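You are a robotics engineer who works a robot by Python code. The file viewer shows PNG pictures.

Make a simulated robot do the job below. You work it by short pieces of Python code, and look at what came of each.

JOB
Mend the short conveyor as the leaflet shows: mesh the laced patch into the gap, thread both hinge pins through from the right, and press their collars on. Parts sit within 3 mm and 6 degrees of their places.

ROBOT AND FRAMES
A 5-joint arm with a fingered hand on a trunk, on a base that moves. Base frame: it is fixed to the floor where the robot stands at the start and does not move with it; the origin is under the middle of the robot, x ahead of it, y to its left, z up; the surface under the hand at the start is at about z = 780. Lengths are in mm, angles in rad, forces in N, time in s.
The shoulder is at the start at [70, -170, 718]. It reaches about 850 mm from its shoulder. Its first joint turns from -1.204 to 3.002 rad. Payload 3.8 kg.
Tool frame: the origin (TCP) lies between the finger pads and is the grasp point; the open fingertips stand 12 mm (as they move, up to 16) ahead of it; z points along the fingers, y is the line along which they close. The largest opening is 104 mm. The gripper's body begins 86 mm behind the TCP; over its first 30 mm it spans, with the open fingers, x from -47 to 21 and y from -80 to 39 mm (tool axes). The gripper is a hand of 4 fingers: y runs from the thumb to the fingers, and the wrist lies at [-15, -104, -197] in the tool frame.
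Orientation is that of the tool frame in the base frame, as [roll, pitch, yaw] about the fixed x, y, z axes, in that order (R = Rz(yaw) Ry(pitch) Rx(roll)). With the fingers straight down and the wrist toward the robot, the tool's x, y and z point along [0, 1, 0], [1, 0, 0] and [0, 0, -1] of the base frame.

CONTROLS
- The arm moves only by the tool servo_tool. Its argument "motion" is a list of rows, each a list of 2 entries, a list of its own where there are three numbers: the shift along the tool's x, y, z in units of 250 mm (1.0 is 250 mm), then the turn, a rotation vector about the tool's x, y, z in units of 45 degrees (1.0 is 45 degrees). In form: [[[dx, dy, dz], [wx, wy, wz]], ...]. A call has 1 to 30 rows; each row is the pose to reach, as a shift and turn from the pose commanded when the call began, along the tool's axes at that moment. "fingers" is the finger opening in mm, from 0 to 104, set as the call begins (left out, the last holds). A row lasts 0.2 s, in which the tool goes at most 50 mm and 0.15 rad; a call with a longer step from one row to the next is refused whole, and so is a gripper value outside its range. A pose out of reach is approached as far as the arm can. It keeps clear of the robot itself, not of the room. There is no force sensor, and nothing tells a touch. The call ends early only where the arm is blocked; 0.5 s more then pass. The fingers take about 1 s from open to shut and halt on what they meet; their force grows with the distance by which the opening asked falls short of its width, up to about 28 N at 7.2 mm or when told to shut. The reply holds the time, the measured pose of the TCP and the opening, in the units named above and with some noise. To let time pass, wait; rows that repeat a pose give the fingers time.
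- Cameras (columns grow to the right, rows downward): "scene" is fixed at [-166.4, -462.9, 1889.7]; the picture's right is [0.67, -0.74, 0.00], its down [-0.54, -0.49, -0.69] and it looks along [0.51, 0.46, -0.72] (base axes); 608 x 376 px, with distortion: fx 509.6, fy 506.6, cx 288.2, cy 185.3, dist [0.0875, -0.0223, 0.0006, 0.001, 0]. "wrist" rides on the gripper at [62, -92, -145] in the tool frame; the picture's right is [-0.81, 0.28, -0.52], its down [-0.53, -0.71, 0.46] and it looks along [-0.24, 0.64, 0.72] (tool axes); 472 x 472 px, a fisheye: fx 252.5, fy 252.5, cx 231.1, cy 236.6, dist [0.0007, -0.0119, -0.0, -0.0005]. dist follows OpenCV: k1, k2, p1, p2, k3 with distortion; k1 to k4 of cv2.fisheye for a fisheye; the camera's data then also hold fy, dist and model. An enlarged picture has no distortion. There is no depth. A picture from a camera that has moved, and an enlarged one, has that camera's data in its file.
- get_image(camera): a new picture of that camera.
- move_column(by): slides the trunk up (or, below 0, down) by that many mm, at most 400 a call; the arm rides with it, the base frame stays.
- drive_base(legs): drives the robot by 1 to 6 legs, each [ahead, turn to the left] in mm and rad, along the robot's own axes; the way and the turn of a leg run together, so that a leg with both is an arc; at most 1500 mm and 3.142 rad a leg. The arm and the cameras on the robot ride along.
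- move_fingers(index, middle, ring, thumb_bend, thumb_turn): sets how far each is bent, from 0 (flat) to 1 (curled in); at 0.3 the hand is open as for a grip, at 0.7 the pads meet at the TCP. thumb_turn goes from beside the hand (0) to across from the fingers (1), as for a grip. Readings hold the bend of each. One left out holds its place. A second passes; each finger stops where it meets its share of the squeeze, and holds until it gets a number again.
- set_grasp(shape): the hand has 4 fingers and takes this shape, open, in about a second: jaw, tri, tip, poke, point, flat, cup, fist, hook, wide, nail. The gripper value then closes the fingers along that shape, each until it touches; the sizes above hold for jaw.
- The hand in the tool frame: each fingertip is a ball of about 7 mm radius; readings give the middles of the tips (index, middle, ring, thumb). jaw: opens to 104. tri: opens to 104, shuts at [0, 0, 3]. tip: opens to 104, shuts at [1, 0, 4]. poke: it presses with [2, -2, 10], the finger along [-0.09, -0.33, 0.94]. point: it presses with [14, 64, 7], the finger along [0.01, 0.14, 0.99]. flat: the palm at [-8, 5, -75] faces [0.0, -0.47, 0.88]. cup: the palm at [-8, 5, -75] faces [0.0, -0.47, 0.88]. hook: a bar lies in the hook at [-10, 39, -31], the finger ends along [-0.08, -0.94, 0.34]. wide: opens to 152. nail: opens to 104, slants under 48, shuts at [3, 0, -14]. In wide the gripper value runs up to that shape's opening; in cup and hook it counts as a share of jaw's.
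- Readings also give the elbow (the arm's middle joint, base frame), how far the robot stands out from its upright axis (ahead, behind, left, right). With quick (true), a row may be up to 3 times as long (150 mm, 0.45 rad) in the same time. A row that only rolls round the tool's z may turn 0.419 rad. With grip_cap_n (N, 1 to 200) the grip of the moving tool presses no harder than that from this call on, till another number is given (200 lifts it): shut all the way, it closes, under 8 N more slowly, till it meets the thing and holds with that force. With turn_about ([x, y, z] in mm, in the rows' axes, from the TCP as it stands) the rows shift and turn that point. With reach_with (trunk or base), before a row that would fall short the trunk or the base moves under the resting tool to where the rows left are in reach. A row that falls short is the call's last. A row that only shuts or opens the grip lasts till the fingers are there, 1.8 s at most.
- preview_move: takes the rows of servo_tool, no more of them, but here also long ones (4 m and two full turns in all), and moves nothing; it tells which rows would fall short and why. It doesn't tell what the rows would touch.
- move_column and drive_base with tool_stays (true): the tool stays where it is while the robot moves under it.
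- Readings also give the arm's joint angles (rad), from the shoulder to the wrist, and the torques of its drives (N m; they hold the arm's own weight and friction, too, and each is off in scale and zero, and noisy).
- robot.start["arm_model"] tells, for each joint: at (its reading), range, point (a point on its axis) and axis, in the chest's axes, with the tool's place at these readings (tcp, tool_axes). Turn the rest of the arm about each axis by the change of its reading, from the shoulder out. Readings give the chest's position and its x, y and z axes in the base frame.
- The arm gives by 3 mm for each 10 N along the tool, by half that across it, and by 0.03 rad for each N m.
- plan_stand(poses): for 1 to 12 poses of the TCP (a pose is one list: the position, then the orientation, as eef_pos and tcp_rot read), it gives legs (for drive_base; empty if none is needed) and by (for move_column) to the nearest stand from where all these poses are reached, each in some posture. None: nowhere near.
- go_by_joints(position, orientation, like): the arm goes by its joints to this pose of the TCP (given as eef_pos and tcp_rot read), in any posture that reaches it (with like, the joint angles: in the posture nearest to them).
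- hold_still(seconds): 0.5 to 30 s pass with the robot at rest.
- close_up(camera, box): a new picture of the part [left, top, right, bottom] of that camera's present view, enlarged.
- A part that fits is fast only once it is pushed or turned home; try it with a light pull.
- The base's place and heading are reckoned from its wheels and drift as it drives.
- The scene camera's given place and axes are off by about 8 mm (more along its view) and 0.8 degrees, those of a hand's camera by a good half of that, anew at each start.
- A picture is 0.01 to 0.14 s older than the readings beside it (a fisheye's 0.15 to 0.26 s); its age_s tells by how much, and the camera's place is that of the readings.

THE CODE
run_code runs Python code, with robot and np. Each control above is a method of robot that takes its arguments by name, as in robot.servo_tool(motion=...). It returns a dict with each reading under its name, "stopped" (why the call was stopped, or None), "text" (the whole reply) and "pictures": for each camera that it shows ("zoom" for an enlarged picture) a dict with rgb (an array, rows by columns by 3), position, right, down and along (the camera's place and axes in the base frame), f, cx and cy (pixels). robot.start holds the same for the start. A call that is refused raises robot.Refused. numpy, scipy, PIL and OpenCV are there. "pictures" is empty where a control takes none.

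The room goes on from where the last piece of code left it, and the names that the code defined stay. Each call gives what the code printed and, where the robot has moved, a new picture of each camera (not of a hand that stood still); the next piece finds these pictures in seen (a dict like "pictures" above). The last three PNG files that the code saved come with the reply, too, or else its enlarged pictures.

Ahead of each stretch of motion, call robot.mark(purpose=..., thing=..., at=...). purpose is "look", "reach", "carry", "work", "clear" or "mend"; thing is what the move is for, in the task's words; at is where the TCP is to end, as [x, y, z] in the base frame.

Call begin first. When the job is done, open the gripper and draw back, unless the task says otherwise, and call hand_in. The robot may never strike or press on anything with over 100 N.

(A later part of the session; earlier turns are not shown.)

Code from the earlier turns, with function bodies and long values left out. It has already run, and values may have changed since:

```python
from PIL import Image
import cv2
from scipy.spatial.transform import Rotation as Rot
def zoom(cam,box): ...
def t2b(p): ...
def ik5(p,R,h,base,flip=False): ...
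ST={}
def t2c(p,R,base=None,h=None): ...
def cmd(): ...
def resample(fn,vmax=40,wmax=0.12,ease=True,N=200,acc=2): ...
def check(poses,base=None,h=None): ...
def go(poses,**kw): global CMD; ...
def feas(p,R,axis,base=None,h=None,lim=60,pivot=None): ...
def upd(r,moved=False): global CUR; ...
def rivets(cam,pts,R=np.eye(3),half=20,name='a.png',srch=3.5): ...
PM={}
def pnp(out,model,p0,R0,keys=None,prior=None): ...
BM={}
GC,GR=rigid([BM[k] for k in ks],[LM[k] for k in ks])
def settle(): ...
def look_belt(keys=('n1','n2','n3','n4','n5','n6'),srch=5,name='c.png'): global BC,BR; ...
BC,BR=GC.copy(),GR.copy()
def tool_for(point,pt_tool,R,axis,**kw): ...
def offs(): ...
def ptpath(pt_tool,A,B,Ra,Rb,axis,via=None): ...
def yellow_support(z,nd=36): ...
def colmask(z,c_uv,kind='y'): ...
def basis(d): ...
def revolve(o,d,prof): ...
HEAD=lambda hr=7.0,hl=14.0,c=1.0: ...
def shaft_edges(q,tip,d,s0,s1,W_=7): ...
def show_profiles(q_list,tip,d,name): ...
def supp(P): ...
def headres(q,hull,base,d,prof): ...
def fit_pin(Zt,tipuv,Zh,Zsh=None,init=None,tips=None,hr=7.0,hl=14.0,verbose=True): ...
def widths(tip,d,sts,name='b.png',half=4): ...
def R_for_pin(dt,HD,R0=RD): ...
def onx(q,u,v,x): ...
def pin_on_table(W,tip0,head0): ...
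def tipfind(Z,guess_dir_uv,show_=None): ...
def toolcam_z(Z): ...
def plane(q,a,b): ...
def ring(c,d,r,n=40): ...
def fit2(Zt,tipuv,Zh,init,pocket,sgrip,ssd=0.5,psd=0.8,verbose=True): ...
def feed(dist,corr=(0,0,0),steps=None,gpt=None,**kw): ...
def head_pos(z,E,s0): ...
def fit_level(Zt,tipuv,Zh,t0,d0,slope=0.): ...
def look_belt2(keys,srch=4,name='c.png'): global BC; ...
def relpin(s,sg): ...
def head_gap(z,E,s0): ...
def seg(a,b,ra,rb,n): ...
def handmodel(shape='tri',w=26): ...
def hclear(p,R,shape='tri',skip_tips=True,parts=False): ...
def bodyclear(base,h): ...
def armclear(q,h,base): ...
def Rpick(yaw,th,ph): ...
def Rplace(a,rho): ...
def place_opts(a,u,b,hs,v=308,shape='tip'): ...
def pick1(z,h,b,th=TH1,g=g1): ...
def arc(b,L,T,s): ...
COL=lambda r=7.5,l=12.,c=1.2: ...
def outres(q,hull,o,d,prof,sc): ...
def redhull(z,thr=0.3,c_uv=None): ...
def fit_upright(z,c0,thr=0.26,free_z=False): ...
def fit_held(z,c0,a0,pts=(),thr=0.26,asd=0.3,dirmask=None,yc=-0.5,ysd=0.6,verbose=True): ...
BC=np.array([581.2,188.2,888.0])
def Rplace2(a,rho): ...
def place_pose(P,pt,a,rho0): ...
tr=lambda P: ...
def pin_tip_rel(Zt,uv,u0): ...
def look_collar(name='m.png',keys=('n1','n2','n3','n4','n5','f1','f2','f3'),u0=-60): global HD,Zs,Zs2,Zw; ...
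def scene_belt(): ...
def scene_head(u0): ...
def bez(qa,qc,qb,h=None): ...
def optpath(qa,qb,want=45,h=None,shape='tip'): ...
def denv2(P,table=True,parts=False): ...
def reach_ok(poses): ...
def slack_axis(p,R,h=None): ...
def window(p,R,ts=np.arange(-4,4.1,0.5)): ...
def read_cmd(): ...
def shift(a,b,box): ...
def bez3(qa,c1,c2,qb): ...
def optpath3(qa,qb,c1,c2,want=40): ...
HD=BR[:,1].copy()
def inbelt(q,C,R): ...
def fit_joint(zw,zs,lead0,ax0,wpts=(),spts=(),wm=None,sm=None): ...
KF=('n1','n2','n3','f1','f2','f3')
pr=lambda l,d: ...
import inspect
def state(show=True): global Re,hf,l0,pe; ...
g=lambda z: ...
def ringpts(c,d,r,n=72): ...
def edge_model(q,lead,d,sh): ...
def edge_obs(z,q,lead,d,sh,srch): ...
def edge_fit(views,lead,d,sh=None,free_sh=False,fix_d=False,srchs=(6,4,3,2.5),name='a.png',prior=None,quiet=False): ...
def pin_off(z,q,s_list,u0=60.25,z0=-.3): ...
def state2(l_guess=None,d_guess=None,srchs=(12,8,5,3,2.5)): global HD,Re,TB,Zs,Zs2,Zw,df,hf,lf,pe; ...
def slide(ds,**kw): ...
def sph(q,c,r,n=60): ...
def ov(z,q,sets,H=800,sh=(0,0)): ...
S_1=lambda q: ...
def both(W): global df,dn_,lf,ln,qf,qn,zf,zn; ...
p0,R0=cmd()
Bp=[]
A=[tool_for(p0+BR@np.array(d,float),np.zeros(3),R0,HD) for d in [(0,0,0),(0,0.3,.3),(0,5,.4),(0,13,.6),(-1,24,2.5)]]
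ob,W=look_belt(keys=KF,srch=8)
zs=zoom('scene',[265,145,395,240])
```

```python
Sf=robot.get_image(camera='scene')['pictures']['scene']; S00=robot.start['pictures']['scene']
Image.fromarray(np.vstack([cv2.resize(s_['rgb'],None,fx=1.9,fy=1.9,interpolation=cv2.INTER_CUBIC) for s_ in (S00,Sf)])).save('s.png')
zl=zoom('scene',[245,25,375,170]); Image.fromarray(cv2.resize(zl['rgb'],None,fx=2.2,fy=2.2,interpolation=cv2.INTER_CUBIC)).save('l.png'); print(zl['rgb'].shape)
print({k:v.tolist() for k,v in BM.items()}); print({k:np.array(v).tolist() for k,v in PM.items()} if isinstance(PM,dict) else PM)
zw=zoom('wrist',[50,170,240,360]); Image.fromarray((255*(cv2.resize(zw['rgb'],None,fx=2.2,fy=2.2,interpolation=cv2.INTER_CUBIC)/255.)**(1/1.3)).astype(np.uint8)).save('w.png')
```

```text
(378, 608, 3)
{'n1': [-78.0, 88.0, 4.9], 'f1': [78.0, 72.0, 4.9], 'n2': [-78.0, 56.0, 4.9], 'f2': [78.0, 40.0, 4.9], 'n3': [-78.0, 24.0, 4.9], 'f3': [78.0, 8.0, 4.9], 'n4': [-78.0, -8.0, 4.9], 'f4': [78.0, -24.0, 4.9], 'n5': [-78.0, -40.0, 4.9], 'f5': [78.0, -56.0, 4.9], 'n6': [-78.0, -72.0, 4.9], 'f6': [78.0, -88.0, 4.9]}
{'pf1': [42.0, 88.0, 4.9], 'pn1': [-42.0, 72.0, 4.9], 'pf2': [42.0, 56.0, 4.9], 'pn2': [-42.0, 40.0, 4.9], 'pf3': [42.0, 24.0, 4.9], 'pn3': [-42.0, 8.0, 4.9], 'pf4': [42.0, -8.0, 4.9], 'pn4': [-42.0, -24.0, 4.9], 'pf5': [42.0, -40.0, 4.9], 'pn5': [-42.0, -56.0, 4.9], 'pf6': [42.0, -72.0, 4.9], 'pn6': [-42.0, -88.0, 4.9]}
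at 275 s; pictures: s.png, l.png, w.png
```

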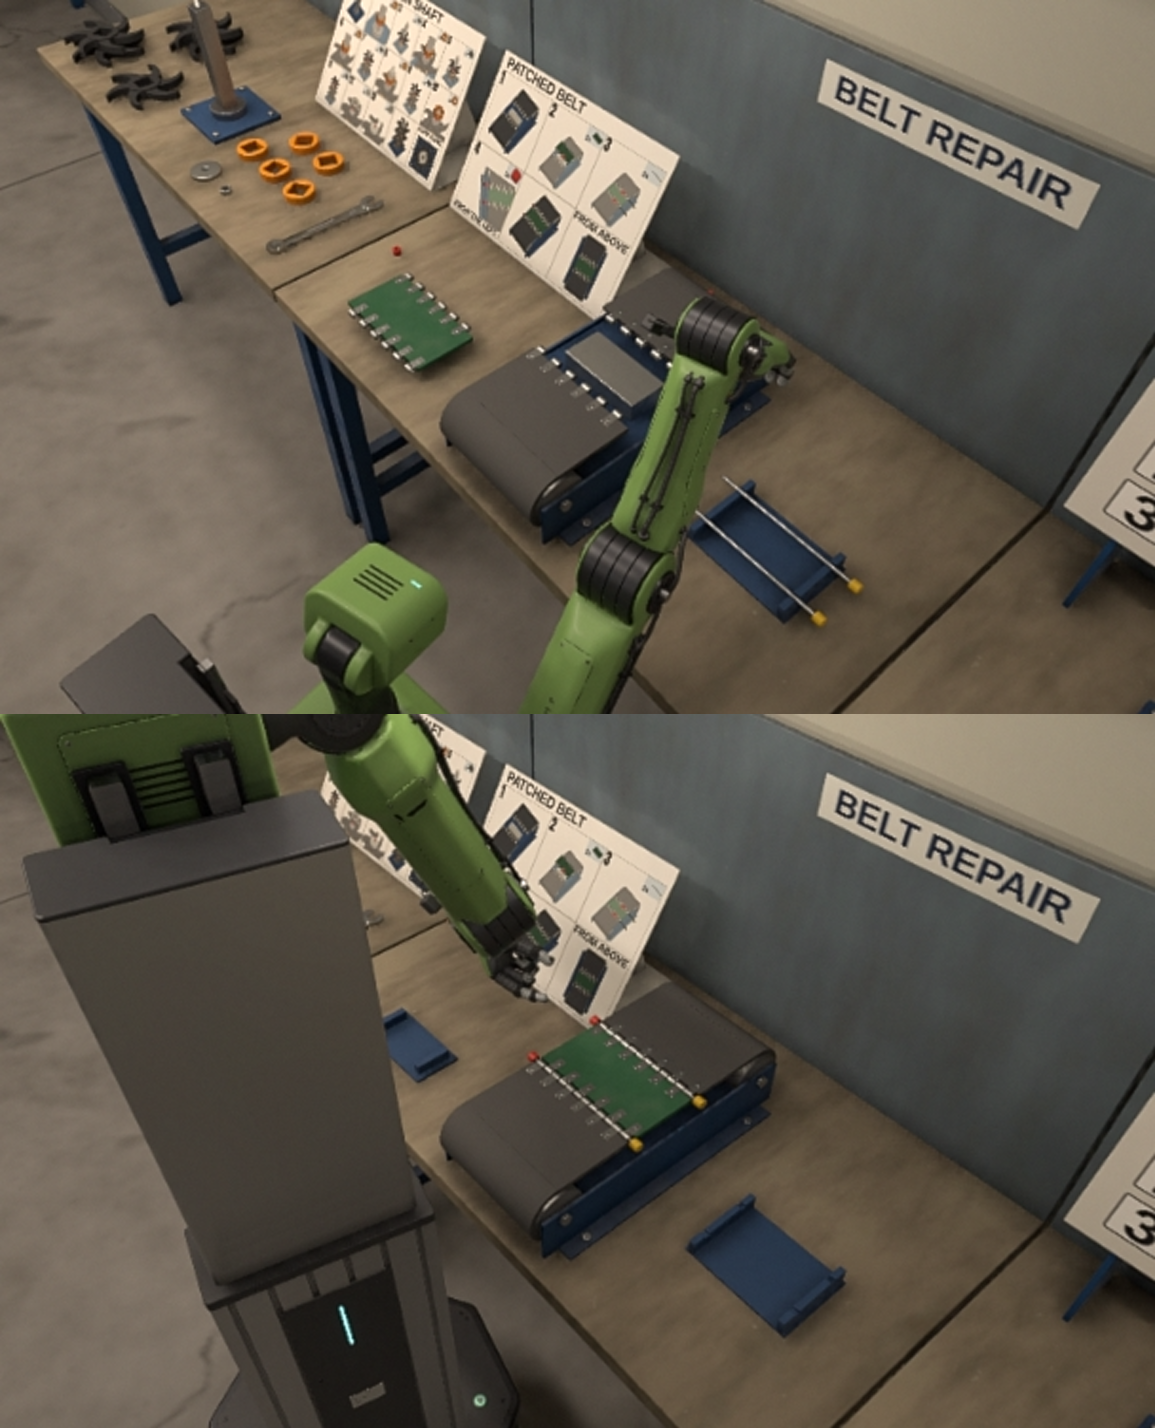

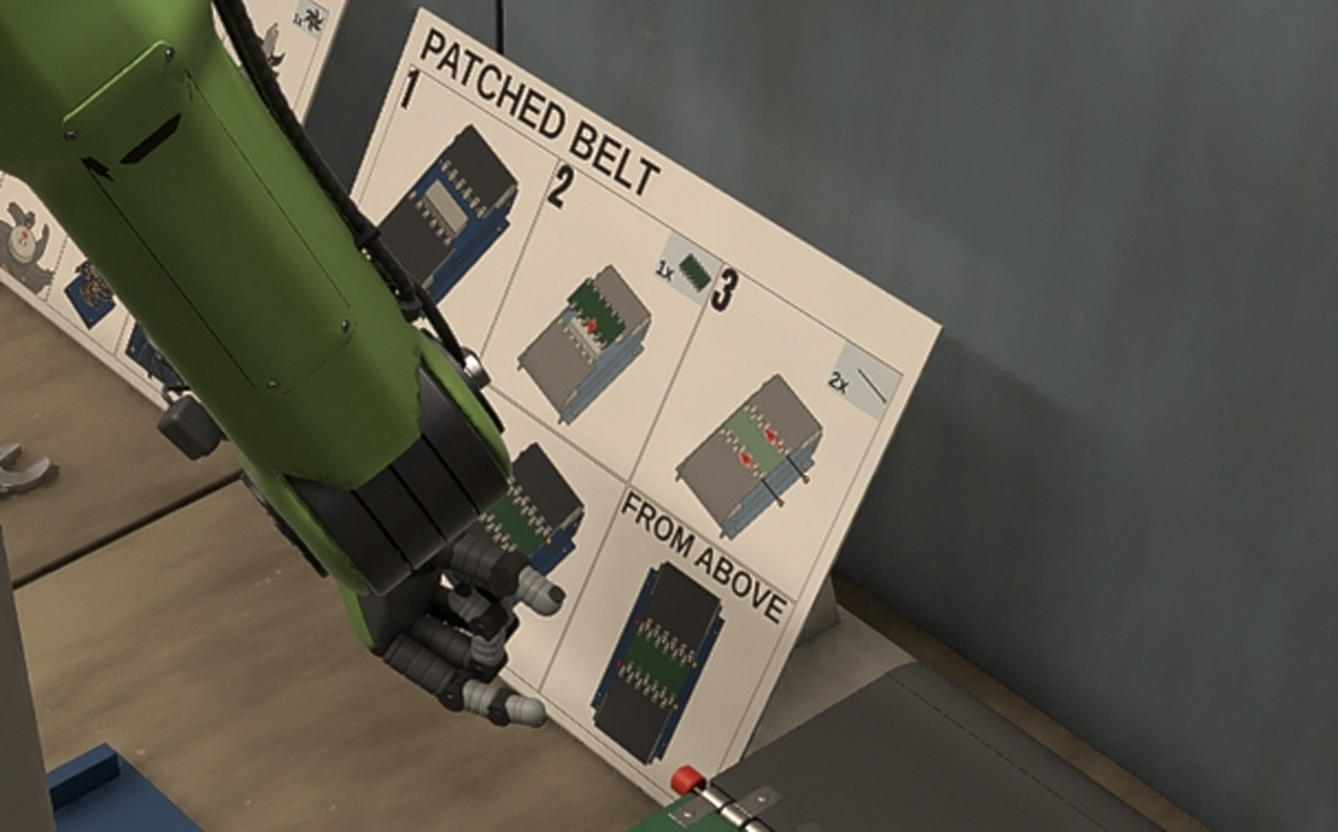

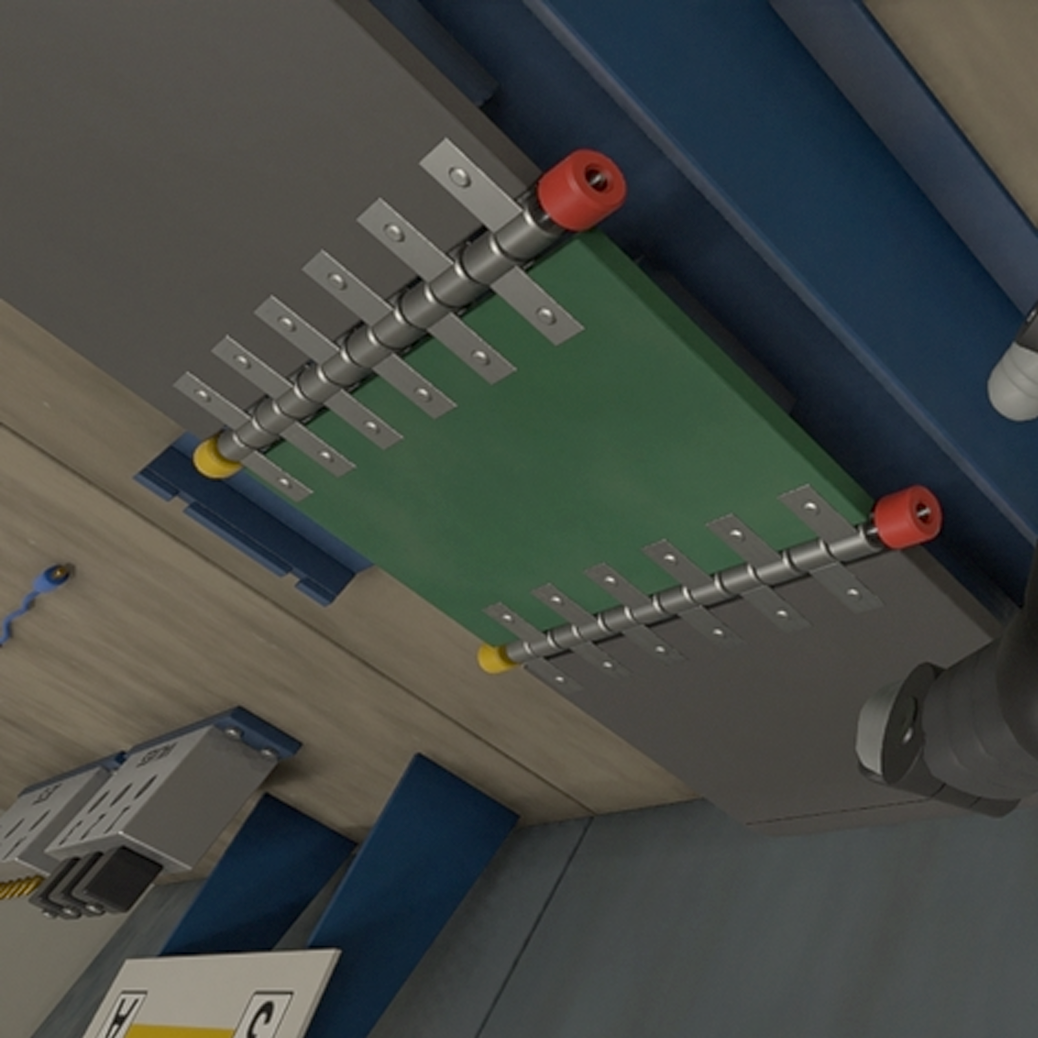

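```python
keys=('pn1','pn2','pn3','pn4','pf1','pf2','pf3','pf4')
ob,W=rivets('wrist',{k:BC+BR@np.array(PM[k]) for k in keys},srch=3,name='c.png')
good=[k for k in keys if ob[k]['sc']>1.5]
PC,PRr=pnp(ob,{k:np.array(v) for k,v in PM.items()},BC,BR,good,prior=np.array([0,0,0,.3,1.,0]))
print('patch offset',BR.T@(PC-BC),'turn deg',np.degrees(Rot.from_matrix(BR.T@PRr).as_rotvec()),len(good))
print(CUR['finger_gap'],ST['p'])
```

```text
pnp res [0.04 0.04 0.01 0.04 0.03 0.07 0.04 0.11]
patch offset [ 0.65 -0.74 -0.22] turn deg [-0.04 -0.03 -0.12] 8
61.6 [603.19 368.65 945.3 ]
at 275 s; pictures: c.png
```

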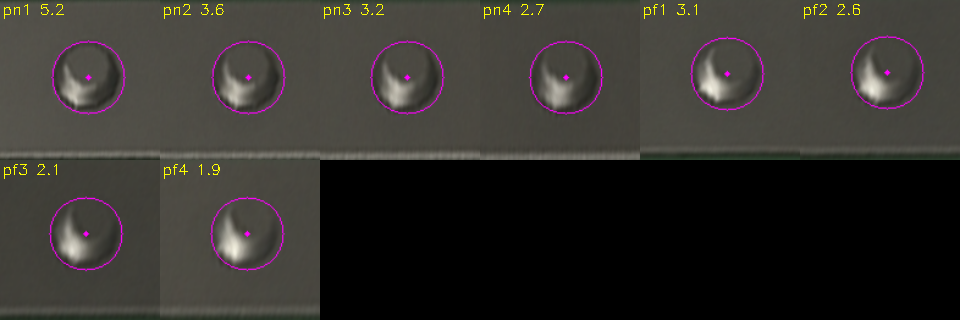

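Request:
hand_in()

```text
Handed in.
```

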